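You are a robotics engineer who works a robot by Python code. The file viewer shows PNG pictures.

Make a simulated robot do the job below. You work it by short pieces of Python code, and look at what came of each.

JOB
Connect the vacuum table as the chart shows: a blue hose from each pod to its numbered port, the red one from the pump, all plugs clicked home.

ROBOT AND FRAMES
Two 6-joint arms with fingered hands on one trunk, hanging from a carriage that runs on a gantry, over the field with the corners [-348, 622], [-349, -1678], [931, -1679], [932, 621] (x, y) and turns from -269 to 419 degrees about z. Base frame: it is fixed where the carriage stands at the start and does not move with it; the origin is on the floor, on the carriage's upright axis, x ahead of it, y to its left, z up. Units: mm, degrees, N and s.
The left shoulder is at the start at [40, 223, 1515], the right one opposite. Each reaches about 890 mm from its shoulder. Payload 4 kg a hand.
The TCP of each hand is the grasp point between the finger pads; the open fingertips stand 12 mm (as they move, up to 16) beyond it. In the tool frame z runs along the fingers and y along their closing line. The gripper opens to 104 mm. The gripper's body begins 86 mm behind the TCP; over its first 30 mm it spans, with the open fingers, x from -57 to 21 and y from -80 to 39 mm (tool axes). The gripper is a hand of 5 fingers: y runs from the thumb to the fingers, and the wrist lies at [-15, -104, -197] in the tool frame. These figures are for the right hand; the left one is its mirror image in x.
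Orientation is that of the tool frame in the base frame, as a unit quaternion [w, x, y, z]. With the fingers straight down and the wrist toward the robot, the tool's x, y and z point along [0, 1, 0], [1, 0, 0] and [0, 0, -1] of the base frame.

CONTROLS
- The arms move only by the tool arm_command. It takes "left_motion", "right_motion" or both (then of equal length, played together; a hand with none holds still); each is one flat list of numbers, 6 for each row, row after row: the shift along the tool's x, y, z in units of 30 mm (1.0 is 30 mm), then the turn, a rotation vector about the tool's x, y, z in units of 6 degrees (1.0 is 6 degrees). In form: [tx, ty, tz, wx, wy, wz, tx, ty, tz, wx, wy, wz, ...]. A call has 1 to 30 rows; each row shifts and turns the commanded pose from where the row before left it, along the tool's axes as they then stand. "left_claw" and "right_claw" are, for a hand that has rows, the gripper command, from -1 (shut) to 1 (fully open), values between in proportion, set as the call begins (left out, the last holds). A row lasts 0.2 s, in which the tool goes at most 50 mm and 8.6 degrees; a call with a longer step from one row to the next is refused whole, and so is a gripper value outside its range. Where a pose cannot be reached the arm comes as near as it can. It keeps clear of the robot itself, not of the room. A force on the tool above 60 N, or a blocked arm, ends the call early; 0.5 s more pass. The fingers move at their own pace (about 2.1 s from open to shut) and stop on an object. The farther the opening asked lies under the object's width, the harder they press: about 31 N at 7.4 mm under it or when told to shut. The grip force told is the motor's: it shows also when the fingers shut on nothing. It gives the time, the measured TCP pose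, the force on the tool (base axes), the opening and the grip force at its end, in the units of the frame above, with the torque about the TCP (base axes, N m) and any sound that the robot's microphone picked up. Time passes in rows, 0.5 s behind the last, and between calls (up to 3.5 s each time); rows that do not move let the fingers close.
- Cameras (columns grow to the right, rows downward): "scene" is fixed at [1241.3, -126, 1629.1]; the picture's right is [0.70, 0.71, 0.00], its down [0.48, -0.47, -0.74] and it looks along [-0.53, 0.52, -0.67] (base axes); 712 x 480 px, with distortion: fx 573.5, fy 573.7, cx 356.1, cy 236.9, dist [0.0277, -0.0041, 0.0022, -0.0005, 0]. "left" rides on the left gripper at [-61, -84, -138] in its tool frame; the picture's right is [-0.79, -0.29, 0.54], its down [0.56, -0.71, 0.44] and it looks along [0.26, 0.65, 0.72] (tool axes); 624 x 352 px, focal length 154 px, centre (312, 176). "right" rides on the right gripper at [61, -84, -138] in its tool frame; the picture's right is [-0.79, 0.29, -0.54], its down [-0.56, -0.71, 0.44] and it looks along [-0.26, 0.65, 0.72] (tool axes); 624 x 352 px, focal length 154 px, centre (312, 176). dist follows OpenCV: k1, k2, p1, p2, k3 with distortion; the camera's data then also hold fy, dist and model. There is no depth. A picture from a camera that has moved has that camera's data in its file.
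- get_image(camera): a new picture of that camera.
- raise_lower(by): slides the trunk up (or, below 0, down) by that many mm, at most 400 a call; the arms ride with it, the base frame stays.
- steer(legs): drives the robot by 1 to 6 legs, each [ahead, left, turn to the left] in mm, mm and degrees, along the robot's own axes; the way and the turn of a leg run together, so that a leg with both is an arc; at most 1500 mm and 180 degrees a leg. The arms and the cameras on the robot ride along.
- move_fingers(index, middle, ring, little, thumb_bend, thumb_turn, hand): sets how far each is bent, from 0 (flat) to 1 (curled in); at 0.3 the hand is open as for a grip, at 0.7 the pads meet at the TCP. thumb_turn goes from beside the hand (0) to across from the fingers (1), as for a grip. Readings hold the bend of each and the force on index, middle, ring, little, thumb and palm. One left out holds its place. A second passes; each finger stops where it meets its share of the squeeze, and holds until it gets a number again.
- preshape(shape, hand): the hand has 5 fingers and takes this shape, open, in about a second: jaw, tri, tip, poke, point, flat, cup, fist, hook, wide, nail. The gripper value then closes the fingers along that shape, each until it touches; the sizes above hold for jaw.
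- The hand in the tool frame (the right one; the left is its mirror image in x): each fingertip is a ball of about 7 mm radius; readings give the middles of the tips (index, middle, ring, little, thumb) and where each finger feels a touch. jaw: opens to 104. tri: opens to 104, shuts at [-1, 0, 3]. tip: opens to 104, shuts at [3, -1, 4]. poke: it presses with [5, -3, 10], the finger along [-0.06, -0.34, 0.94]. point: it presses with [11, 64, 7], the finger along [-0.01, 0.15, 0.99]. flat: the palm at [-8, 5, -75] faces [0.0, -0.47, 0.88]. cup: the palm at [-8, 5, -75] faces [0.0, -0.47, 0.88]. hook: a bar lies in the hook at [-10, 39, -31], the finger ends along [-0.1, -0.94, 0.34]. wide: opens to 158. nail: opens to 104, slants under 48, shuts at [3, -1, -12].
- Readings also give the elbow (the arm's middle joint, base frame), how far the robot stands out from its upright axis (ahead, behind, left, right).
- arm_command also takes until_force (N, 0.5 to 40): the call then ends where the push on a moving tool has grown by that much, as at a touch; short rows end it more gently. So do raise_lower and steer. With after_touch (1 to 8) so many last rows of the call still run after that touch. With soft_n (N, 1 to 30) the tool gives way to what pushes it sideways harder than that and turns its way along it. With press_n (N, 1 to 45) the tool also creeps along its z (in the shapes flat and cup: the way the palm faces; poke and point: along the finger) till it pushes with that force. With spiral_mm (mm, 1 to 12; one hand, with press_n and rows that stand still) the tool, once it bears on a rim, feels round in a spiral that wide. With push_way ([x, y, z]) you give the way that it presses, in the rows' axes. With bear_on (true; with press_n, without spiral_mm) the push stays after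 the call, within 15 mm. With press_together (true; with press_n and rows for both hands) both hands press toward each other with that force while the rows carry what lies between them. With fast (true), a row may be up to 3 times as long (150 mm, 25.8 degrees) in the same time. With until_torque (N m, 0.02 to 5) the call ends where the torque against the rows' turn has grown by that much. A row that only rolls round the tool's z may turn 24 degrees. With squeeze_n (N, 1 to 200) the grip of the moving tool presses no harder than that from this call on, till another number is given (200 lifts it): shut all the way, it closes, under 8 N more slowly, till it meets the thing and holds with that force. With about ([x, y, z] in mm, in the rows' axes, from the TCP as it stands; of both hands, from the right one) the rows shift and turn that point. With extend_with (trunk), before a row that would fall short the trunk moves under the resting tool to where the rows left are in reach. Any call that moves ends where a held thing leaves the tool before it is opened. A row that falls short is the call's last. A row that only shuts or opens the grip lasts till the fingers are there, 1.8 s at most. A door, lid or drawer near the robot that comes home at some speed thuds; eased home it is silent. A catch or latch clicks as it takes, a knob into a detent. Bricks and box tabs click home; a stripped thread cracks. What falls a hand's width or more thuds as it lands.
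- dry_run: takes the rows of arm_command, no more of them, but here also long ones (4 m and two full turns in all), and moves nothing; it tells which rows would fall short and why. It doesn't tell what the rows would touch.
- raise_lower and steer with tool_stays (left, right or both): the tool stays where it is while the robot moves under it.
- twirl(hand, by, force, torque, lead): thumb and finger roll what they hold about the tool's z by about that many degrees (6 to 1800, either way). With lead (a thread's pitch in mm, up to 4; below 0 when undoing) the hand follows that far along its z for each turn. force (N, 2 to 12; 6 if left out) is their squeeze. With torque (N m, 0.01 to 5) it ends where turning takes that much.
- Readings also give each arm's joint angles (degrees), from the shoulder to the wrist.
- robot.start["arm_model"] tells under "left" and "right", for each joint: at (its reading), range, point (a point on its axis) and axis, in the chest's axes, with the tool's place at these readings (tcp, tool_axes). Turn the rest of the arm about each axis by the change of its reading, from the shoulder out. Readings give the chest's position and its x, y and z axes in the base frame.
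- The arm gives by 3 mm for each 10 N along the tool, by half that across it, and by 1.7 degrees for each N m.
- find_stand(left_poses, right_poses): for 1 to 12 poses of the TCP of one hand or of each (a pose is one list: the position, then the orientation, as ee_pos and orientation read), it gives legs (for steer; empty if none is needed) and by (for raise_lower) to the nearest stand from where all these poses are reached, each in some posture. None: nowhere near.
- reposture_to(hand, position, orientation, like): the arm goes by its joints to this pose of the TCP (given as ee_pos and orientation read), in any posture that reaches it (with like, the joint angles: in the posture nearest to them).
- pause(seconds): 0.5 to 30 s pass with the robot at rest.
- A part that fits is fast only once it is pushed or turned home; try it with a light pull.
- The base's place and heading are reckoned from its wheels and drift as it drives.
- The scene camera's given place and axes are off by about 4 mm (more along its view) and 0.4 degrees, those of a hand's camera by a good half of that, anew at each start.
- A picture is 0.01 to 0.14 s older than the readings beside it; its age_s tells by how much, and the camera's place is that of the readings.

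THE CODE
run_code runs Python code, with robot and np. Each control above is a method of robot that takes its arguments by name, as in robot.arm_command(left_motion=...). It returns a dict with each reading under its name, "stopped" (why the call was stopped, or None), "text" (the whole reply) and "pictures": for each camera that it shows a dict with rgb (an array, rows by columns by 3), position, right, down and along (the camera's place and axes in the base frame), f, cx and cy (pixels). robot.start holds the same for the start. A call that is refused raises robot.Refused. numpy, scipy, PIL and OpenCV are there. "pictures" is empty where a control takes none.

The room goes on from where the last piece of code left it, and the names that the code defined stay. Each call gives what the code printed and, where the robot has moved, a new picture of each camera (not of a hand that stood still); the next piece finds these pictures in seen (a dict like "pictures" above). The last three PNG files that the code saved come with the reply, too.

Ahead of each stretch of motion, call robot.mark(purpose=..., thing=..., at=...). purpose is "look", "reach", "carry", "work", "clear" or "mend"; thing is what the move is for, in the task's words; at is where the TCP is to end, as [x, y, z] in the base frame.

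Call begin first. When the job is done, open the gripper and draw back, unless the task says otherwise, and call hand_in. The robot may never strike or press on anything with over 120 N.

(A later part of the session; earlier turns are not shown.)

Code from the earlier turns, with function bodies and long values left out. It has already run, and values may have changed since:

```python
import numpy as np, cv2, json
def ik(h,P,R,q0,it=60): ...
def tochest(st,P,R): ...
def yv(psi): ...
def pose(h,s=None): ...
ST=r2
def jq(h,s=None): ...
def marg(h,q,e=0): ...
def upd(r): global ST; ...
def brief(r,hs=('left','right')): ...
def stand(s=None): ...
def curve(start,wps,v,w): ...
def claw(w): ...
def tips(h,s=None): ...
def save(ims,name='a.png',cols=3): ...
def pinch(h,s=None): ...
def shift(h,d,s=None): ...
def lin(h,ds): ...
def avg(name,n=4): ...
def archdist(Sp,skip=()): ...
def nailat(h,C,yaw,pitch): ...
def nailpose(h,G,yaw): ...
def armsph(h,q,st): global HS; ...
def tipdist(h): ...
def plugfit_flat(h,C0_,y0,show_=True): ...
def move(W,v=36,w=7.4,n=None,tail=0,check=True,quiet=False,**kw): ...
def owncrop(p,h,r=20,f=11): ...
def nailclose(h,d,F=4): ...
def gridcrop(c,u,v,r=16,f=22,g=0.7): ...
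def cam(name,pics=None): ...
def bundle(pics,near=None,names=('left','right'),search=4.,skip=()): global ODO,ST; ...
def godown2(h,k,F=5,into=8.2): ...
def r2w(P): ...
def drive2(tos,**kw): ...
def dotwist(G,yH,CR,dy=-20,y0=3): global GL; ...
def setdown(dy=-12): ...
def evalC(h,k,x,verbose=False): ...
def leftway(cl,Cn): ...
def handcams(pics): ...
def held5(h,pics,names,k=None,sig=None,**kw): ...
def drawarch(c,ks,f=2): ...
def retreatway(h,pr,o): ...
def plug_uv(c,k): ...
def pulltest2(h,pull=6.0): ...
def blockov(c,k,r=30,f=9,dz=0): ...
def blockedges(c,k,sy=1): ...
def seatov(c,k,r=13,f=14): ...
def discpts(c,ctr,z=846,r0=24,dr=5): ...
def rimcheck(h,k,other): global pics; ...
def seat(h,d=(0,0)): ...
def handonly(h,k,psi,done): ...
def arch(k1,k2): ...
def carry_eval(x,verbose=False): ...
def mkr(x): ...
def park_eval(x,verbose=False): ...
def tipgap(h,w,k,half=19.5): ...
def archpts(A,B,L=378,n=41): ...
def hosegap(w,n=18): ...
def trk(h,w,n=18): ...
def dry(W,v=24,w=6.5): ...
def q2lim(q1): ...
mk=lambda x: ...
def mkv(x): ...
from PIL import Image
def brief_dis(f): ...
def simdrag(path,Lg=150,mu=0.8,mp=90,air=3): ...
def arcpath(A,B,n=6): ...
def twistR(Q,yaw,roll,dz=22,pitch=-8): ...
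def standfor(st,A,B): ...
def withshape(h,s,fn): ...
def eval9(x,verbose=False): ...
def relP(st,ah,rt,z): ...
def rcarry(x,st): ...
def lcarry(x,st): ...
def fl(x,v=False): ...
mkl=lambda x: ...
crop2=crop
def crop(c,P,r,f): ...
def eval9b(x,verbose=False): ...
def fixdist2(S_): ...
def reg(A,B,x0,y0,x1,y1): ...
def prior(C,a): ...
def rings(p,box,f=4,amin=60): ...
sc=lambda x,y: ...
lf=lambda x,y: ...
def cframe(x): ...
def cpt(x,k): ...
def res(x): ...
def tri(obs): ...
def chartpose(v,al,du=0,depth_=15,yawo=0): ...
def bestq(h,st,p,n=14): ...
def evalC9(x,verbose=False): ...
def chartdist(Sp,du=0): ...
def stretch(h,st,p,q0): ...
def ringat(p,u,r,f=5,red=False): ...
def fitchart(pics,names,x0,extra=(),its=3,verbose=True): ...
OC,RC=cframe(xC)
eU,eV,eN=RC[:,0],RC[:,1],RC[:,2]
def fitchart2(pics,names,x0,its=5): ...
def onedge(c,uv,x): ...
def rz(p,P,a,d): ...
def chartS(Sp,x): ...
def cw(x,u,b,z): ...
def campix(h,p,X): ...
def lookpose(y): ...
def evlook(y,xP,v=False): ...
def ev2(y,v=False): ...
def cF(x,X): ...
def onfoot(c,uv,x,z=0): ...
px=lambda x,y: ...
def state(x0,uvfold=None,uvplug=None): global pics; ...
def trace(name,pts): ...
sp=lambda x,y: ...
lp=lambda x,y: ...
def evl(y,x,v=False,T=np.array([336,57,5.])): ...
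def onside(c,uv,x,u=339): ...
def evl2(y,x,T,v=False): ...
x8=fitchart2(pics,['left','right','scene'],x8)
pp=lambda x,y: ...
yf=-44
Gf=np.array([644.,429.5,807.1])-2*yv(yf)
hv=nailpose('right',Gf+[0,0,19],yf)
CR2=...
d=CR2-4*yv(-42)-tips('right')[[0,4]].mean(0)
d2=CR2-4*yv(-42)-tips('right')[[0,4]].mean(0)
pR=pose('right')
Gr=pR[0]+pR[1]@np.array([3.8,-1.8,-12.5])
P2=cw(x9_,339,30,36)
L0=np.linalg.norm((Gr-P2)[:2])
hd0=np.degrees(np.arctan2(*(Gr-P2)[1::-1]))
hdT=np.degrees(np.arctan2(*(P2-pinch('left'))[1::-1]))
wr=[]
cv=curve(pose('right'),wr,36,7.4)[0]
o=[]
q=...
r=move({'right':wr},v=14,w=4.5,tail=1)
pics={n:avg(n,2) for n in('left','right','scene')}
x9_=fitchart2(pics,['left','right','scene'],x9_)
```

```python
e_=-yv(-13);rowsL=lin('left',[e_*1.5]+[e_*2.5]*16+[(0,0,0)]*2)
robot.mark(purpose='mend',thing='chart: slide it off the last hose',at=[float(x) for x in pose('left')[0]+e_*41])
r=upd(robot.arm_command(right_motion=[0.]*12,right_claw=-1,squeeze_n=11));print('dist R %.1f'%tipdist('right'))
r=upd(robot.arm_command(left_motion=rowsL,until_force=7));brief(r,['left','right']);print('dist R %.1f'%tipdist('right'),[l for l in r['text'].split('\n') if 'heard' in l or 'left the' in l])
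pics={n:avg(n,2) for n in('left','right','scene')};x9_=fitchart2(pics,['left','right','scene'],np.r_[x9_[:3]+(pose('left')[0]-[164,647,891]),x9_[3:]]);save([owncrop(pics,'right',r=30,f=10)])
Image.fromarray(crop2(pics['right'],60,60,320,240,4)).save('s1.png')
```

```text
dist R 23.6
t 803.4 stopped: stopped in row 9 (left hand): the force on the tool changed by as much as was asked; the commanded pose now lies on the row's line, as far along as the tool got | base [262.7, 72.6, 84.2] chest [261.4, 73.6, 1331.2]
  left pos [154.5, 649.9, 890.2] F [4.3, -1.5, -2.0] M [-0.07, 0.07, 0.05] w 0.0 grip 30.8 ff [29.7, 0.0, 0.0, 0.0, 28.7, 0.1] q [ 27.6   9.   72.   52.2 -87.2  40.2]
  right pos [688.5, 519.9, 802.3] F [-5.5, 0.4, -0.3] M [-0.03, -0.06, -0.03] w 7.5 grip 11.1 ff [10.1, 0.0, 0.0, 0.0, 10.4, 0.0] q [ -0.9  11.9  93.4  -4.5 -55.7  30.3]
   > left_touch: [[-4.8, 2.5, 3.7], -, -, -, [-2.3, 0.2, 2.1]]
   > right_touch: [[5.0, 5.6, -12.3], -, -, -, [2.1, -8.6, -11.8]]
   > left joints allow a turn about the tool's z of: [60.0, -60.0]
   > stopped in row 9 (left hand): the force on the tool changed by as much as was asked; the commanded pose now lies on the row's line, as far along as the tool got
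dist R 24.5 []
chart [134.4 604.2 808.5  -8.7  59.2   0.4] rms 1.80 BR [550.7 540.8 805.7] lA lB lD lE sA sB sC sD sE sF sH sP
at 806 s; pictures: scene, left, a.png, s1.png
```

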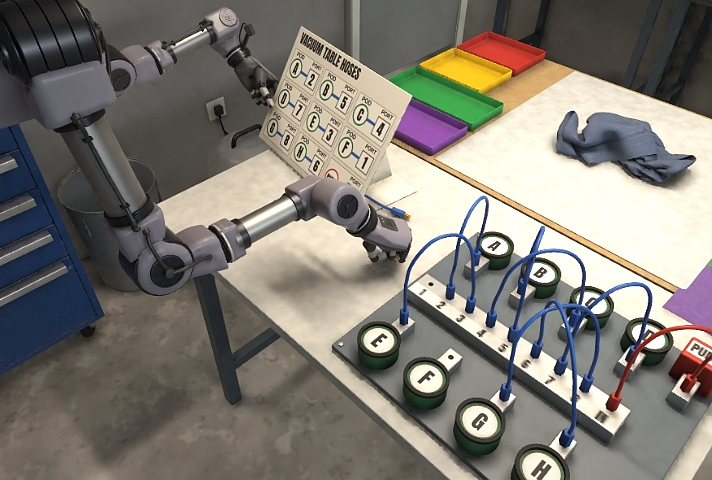

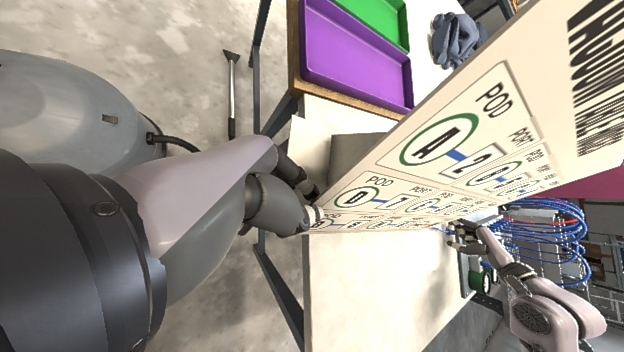

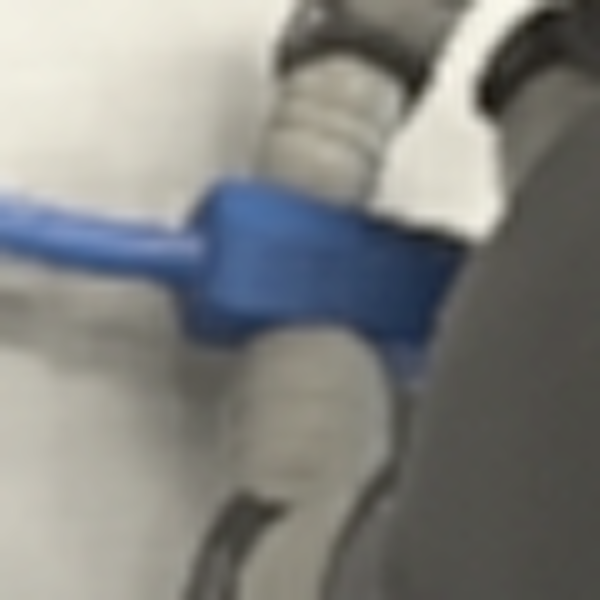

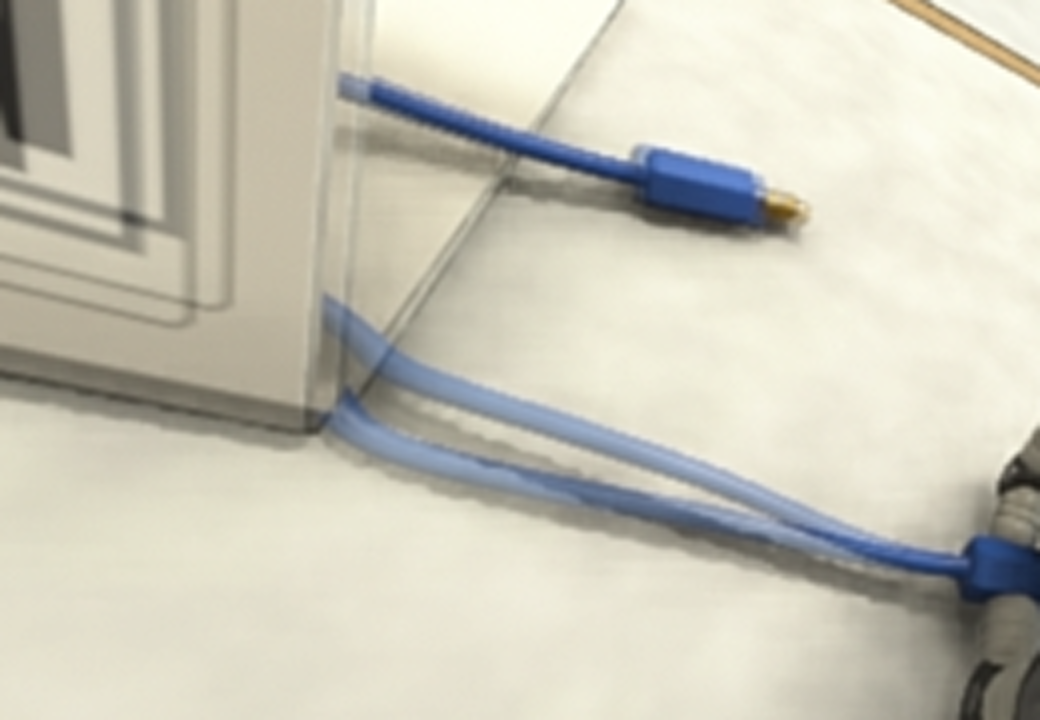

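```python
r=upd(robot.pause(seconds=0.5));brief(r,['left','right']);print('dist R %.1f'%tipdist('right'))
pics={n:avg(n,2) for n in('left','right','scene')};x9_=fitchart2(pics,['left','right','scene'],x9_)
Image.fromarray(crop2(pics['right'],60,60,340,240,4)).save('s1.png');print('pinch',cF(x9_,tips('right')[[0,4]].mean(0)))
```

```text
t 810.5 stopped: None | base [262.7, 72.6, 84.2] chest [261.4, 73.7, 1331.2]
  left pos [153.1, 650.1, 890.5] F [0.8, 0.1, -2.0] M [-0.06, 0.06, 0.08] w 0.0 grip 31.0 ff [30.3, 0.0, 0.0, 0.0, 29.3, 0.0] q [ 27.7   9.3  72.   52.3 -87.2  40.2]
  right pos [689.4, 519.4, 803.9] F [-1.0, 0.4, -0.4] M [0.01, -0.01, -0.03] w 7.5 grip 10.8 ff [10.7, 0.0, 0.1, 0.0, 10.6, 0.0] q [ -0.9  12.1  93.4  -4.3 -55.7  30.3]
   > left_touch: [[-5.7, 3.0, 4.1], -, -, -, [-1.5, 0.8, 1.5]]
   > right_touch: [[5.9, 4.9, -11.5], -, -, -, [2.8, -9.0, -12.6]]
dist R 23.4
chart [135.3 605.1 808.   -8.9  60.1   0.4] rms 1.39 BR [551.3 539.7 805.2] lA lB lC lD lE sA sB sC sD sE sF sG sH sP 
pinch [556.6   0.2  12. ]
at 811 s; pictures: scene, s1.png
```

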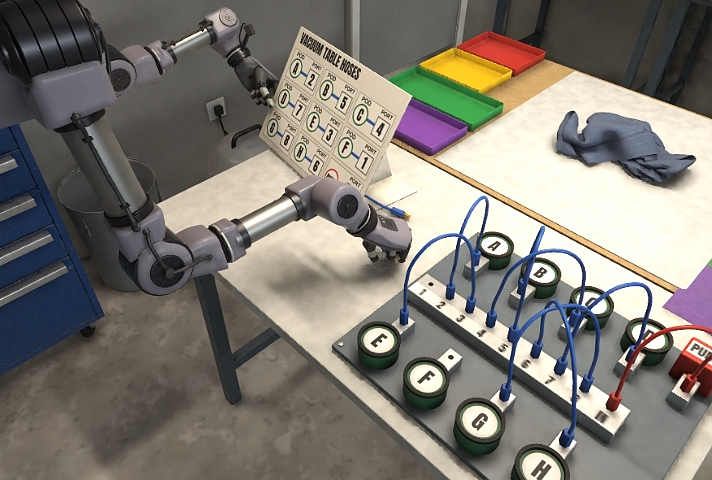

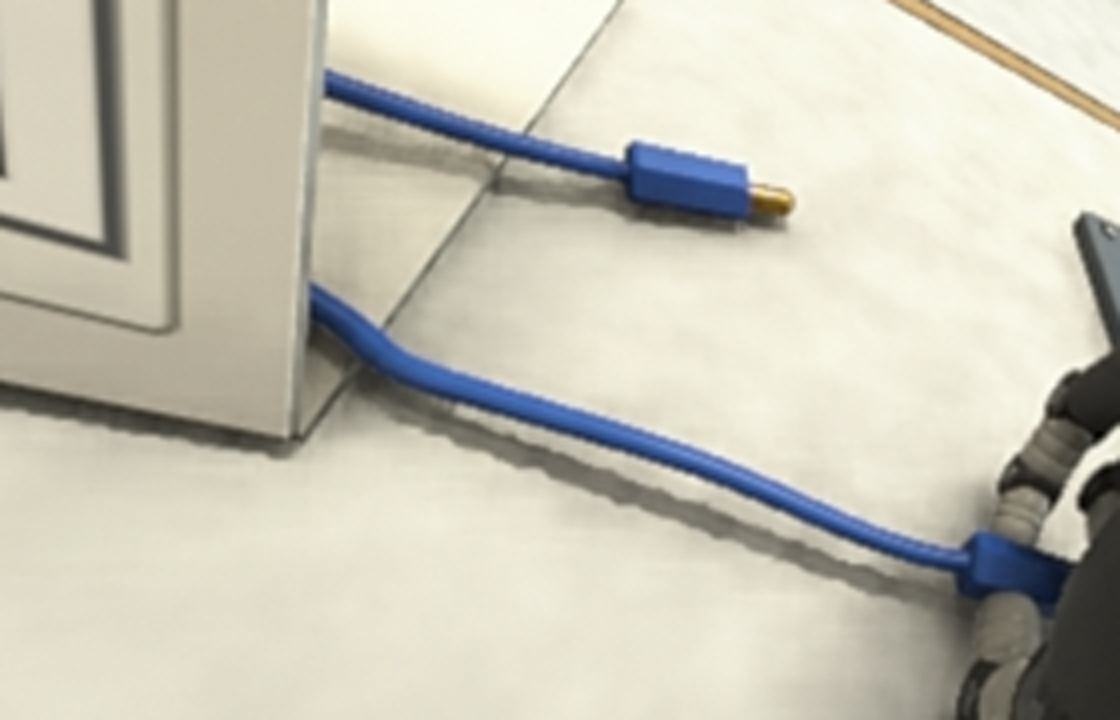

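```python
e_=-yv(-13);rowsL=lin('left',[e_*1.5]+[e_*3]*24+[(0,0,0)]*2)
robot.mark(purpose='mend',thing='chart: slide it off the last hose',at=[float(x) for x in pose('left')[0]+e_*73])
print(stretch('left',stand(),shift('left',e_*75),jq('left')))
r=upd(robot.arm_command(left_motion=rowsL,right_motion=[0.]*len(rowsL),right_claw=-1,left_claw=-1,squeeze_n=30,until_force=14));brief(r,['left','right']);print('dist R %.1f'%tipdist('right'),[l for l in r['text'].split('\n') if 'heard' in l or 'left the' in l])
pics={n:avg(n,1) for n in('left','right','scene')};x9_=fitchart2(pics,['left','right','scene'],np.r_[x9_[:3]+(pose('left')[0]-[153,650,890.5]),x9_[3:]]);print('pinch',cF(x9_,tips('right')[[0,4]].mean(0)))
Image.fromarray(crop2(pics['right'],0,30,360,260,3)).save('s1.png')
```

```text
42
t 814.0 stopped: stopped in row 15 (right hand): the force on the tool changed by as much as was asked; the commanded pose now lies on the row's line, as far along as the tool got | base [262.7, 72.6, 84.2] chest [261.4, 73.8, 1331.2]
  left pos [124.9, 657.1, 888.3] F [4.8, -1.5, -2.4] M [-0.06, 0.09, 0.08] w 0.0 grip 29.6 ff [28.7, 0.0, 0.1, 0.0, 27.7, 0.0] q [ 29.6  12.5  67.9  55.6 -87.4  37.5]
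  right pos [685.6, 522.0, 803.9] F [-3.1, 1.1, 0.7] M [-0.03, -0.07, -0.02] w 6.9 grip 30.1 ff [27.9, 0.1, 0.0, 0.1, 27.8, 0.0] q [ -0.7  11.4  93.4  -5.  -55.9  30.2]
   > left_touch: [[-5.1, 2.7, 4.3], -, -, -, [-0.4, 1.8, 2.3]]
   > right_touch: [[5.8, 4.6, -11.9], -, -, -, [0.9, -8.5, -14.3]]
   > left joints allow a turn about the tool's z of: [50.0, -60.0]
   > right joints allow a turn about the tool's z of: [150.0, -180.0]
   > stopped in row 15 (right hand): the force on the tool changed by as much as was asked; the commanded pose now lies on the row's line, as far along as the tool got
dist R 22.5 []
chart [104.9 612.1 806.6 -11.9  59.9   0.2] rms 1.34 BR [516.9 525.2 805.2] lA lB lC lD lE sA sB sC sD sE sF sH sP 
pinch [583.5  29.9  12.4]
at 815 s; pictures: scene, right, left, s1.png
```

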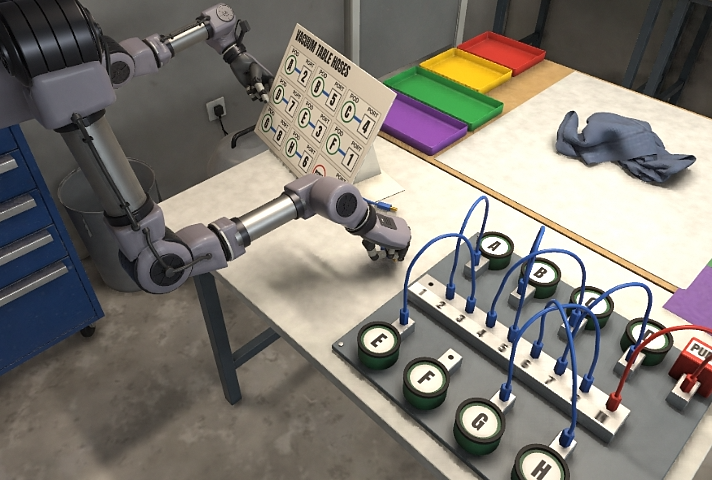

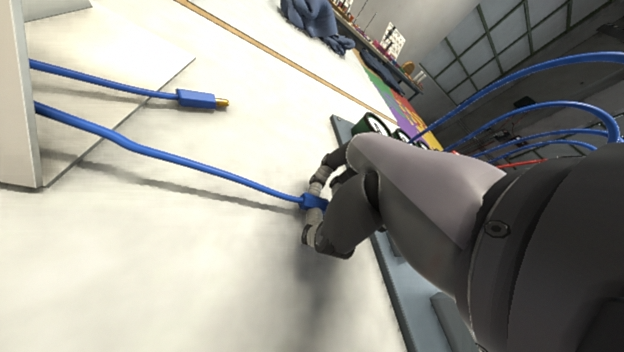

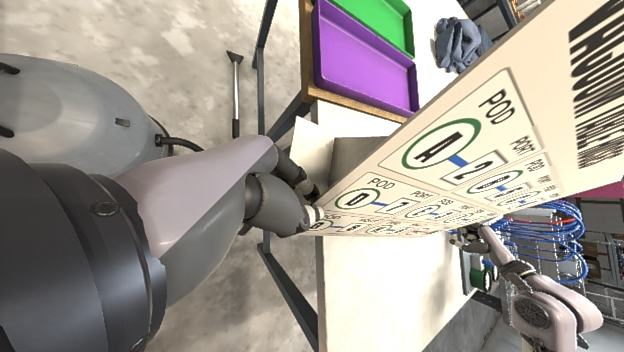

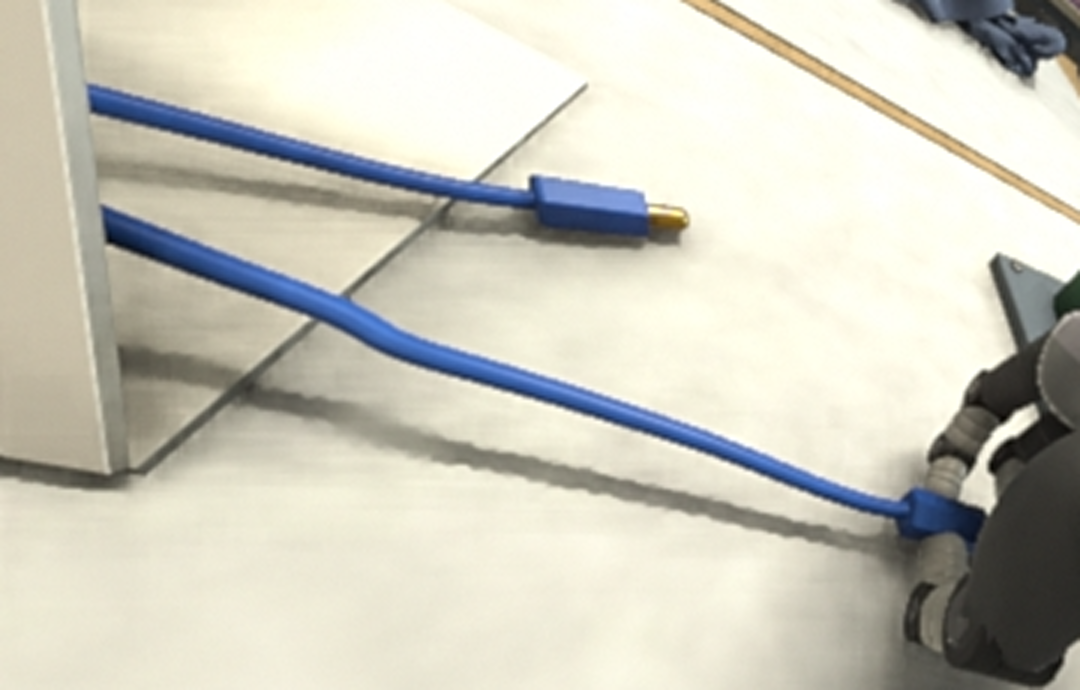

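```python
e_=-yv(-13.5);rowsL=lin('left',[e_*1.5]+[e_*2.0]*24+[(0,0,0)]*2);pl0=pose('left')[0].copy()
robot.mark(purpose='mend',thing='chart: slide it off the last hose',at=[float(x) for x in pose('left')[0]+e_*50])
r=upd(robot.arm_command(left_motion=rowsL,right_motion=[0.]*len(rowsL),right_claw=-1,left_claw=-1,squeeze_n=200,until_force=21));brief(r,['left','right']);print('dist R %.1f'%tipdist('right'),[l for l in r['text'].split('\n') if 'heard' in l or 'left the' in l])
pics={n:avg(n,1) for n in('left','right','scene')};x9_=fitchart2(pics,['left','right','scene'],np.r_[x9_[:3]+(pose('left')[0]-pl0),x9_[3:]]);print('pinch',cF(x9_,tips('right')[[0,4]].mean(0)),'left pinch',cF(x9_,tips('left')[[0,4]].mean(0)))
Image.fromarray(crop2(pics['right'],0,30,360,260,3)).save('s1.png')
```

```text
t 821.1 stopped: None | base [262.7, 72.6, 84.3] chest [261.4, 73.7, 1331.2]
  left pos [81.5, 666.6, 890.5] F [18.2, -5.6, -5.3] M [-0.13, 0.05, 0.02] w 0.0 grip 30.7 ff [27.1, 0.1, 0.0, 0.0, 25.4, 0.0] q [ 33.1  16.6  60.7  59.2 -87.7  32.9]
  right pos [684.6, 522.5, 804.3] F [-15.2, 4.1, 0.0] M [-0.09, -0.25, -0.12] w 5.6 grip 30.9 ff [27.8, 0.1, 0.0, 0.0, 27.3, 0.0] q [ -0.6  10.8  93.5  -5.6 -56.   30.3]
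   > left_touch: [[-5.6, 2.9, 4.0], -, -, -, [1.8, 2.1, 1.7]]
   > right_touch: [[5.3, 1.0, -14.7], -, -, -, [0.5, -13.4, -11.6]]
   > left joints allow a turn about the tool's z of: [40.0, -50.0]
   > right joints allow a turn about the tool's z of: [150.0, -180.0]
dist R 21.1 []
chart [ 66.4 627.7 803.2 -16.6  61.7  -1.5] rms 1.72 BR [469.7 507.1 813.9] lA lD sC sF sP 
pinch [619.   71.7  -3.5] left pinch [ 7.9 45.5 84.8]
at 822 s; pictures: scene, left, s1.png
```

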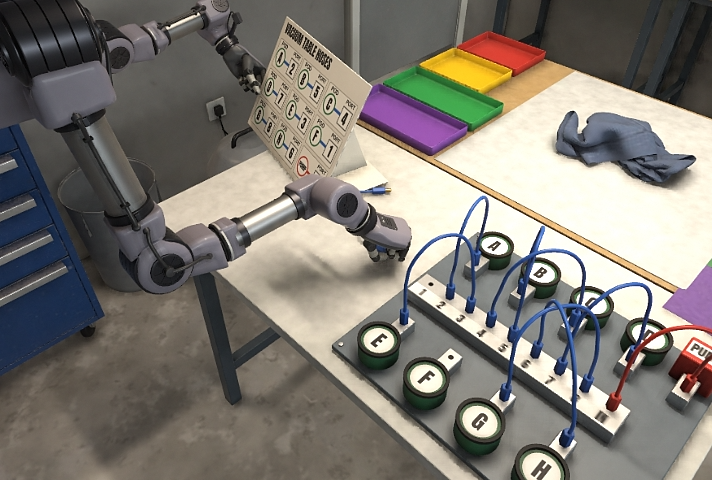

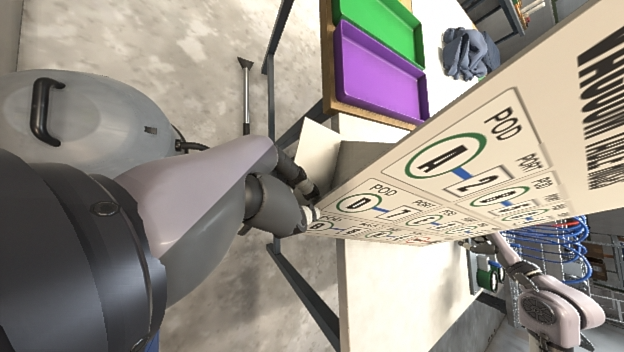

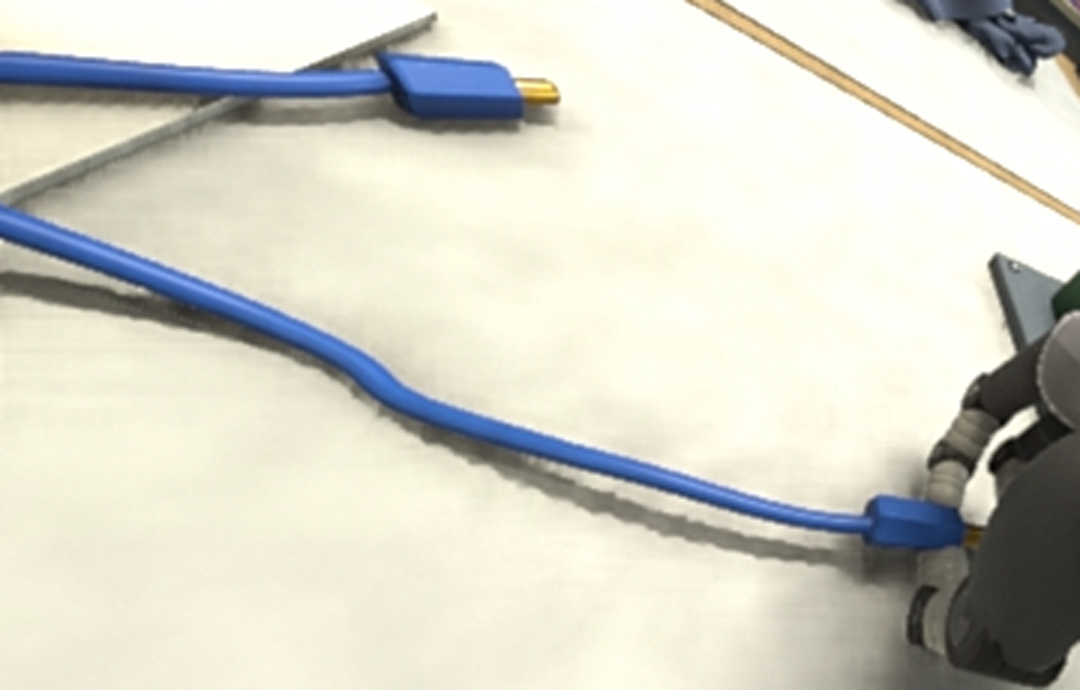

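```python
r=upd(robot.pause(seconds=0.5));brief(r,['left','right']);print('dist R %.1f'%tipdist('right'))
pics={n:avg(n,2) for n in('left','right','scene')};x9_=fitchart2(pics,['left','right','scene'],np.r_[62,624,806,-14,60,0,x9_[6:]]);print('pinch',cF(x9_,tips('right')[[0,4]].mean(0)),'left pinch',cF(x9_,tips('left')[[0,4]].mean(0)))
Image.fromarray(crop2(pics['right'],0,0,360,260,3)).save('s1.png');Image.fromarray(crop2(pics['scene'],300,130,420,230,8)).save('s2.png')
```

```text
t 822.5 stopped: None | base [262.7, 72.6, 84.2] chest [261.3, 73.8, 1331.2]
  left pos [73.0, 670.6, 891.2] F [-0.6, 1.3, -1.4] M [-0.09, 0.12, 0.13] w 0.0 grip 31.2 ff [27.5, 0.0, 0.0, 0.0, 26.7, 0.1] q [ 33.6  17.3  60.1  59.2 -87.7  32.6]
  right pos [688.2, 521.6, 804.2] F [0.2, -0.9, 0.2] M [0.01, -0.03, -0.02] w 4.0 grip 30.6 ff [29.5, 0.1, 0.0, 0.1, 28.9, 0.0] q [ -0.7  11.6  93.4  -4.8 -55.9  30.2]
   > left_touch: [[-4.9, 3.4, 3.9], -, -, -, [3.2, 1.9, 0.9]]
   > right_touch: [[4.9, 0.2, -14.7], -, -, -, [-2.8, -11.4, -12.5]]
dist R 18.7
chart [ 56.3 626.8 804.8 -15.2  62.3   0. ] rms 1.34 BR [462.7 516.4 804.6] lA lB lD sB sC sF sP 
pinch [636.1  60.2  11.8] left pinch [ 7.1 51.6 82.3]
at 823 s; pictures: scene, s1.png, s2.png
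```

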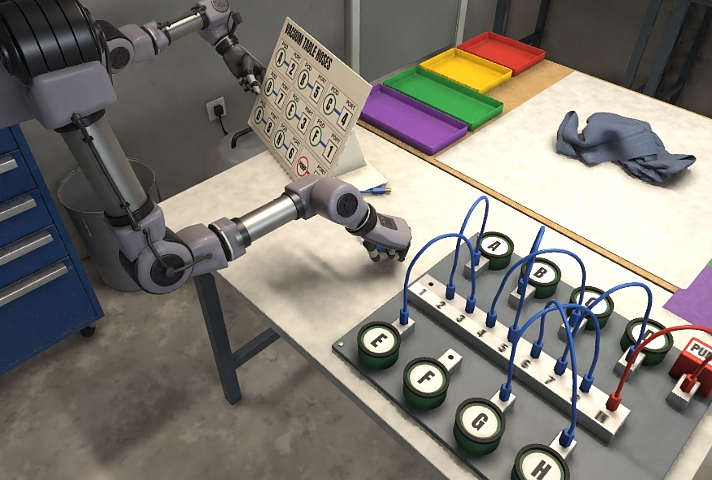

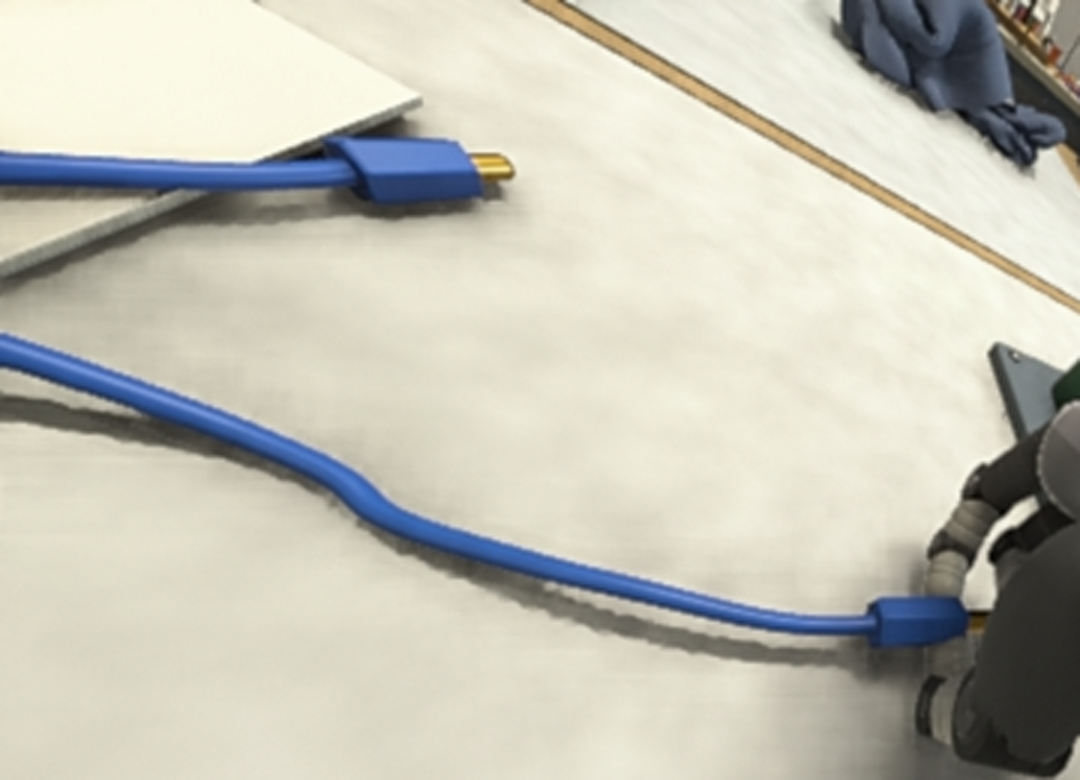

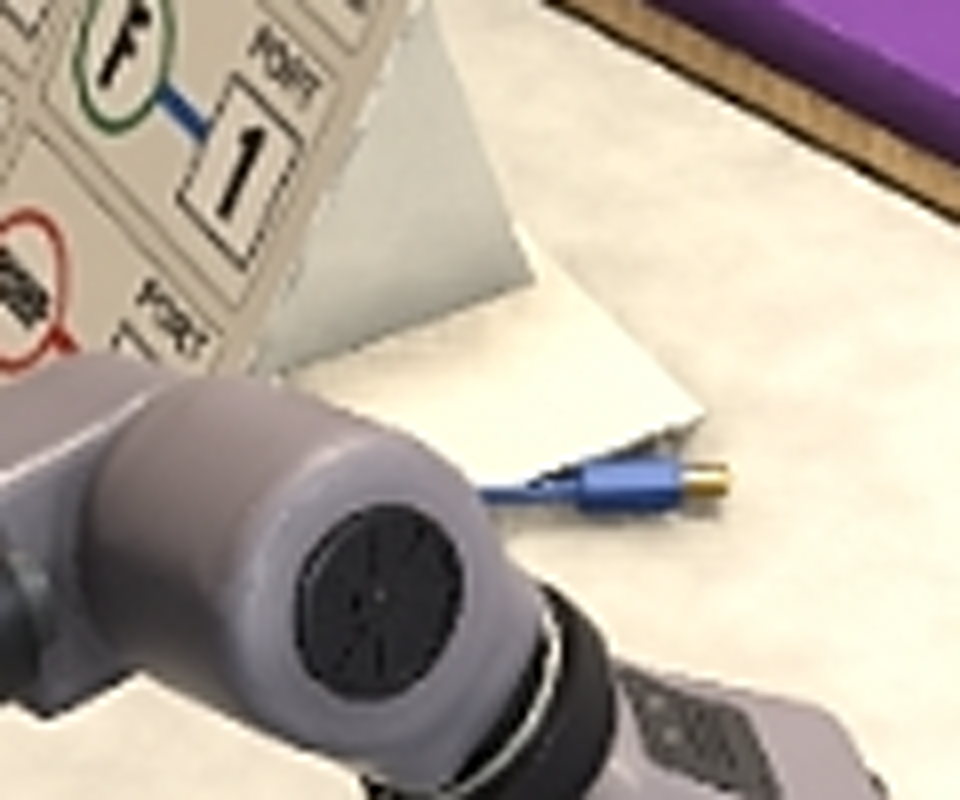

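```python
import inspect
pics={n:robot.get_image(camera=n)['pictures'][n] for n in ['scene','left','right']}
from PIL import Image
Image.fromarray(pics['scene']['rgb']).resize((1424,960),Image.LANCZOS).save('s.png')
Image.fromarray(pics['left']['rgb']).resize((1248,704),Image.LANCZOS).save('l.png')
Image.fromarray(pics['right']['rgb']).resize((1248,704),Image.LANCZOS).save('r.png')
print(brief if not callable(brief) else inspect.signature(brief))
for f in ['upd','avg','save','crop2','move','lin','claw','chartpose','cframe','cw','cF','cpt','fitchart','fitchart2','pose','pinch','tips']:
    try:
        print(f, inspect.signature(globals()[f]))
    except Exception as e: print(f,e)
```

```text
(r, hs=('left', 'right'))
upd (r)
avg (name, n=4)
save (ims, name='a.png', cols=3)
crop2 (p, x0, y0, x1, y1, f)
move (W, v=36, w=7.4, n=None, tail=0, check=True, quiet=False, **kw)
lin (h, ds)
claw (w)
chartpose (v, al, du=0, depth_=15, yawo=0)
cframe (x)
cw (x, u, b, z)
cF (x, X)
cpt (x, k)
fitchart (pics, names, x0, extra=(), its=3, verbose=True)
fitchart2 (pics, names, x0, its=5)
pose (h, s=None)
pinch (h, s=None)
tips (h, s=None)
at 823 s; pictures: s.png, l.png, r.png
```

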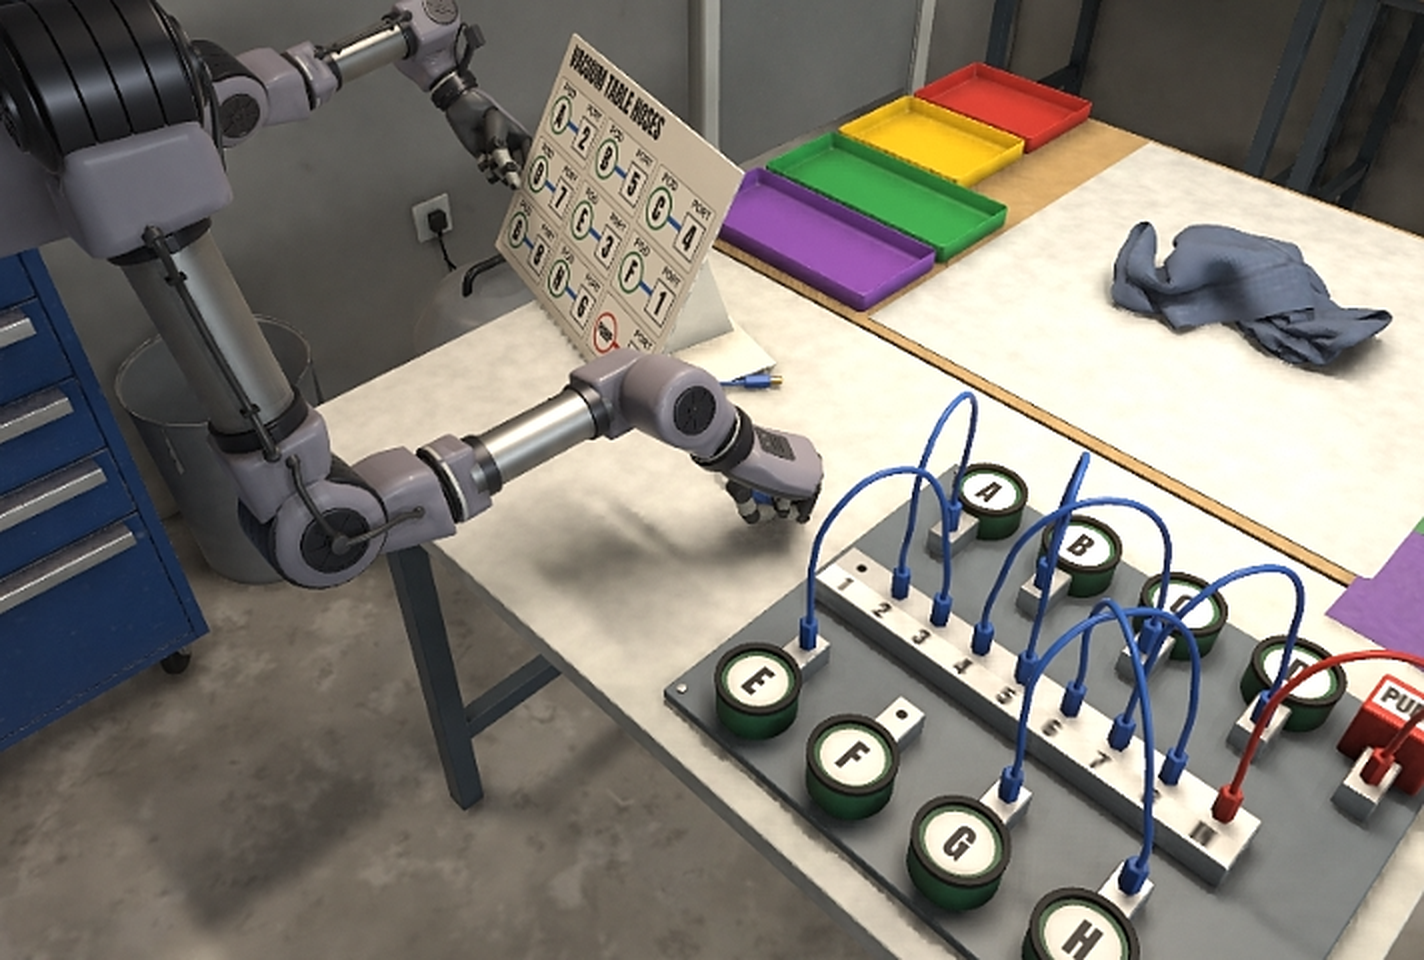

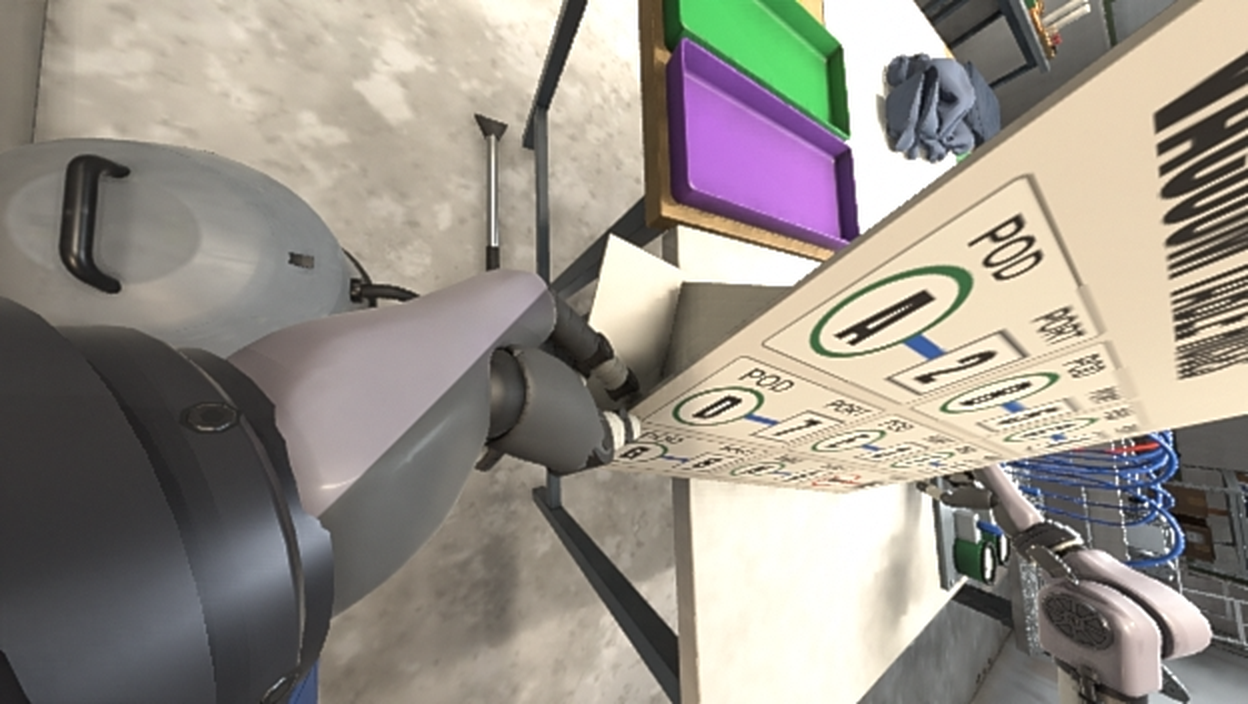

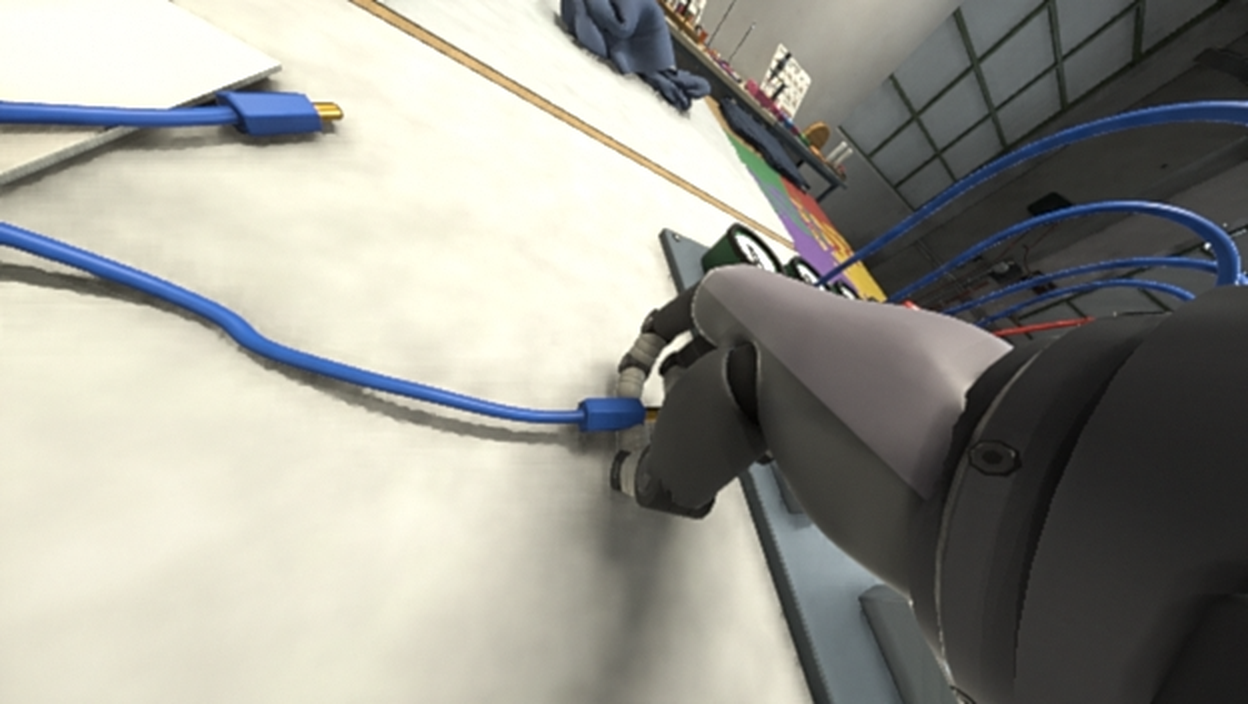

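```python
print(ST.keys())
for h in ['left','right']:
    print(h,pose(h), pinch(h), tipdist(h))
print(stand())
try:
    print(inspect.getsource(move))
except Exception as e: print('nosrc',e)
ps=avg('scene',6)
c=crop2(ps,290,140,420,230,8)
print(type(c))
save([c],'a.png',1)
print(x9_, OC,eU,eV,eN)
```

```text
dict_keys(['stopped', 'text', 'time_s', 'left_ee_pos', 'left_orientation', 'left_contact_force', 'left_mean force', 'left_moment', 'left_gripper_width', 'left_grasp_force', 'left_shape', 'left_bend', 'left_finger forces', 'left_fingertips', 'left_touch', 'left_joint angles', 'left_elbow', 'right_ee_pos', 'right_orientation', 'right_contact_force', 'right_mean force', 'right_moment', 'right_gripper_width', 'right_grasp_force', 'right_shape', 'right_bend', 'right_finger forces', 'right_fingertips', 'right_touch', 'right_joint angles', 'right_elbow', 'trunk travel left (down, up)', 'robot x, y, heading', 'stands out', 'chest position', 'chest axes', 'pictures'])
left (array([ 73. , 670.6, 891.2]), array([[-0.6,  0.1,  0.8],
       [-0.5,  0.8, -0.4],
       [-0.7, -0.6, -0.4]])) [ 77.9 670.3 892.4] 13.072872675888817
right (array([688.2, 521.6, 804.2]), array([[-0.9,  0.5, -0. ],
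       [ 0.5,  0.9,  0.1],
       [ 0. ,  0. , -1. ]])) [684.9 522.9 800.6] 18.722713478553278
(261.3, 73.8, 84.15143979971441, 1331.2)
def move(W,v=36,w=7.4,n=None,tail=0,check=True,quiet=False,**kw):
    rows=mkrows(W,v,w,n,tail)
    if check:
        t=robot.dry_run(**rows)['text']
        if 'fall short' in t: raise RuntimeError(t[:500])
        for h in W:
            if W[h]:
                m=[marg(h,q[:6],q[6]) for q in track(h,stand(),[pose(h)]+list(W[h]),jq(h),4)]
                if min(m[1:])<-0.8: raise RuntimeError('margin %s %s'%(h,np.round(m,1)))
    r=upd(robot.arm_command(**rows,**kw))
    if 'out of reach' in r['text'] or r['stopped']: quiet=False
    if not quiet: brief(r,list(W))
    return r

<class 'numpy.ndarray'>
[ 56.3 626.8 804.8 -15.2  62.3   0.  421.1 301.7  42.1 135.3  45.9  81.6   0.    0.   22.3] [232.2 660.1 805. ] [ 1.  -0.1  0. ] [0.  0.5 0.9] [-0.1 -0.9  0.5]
at 823 s; pictures: a.png
```

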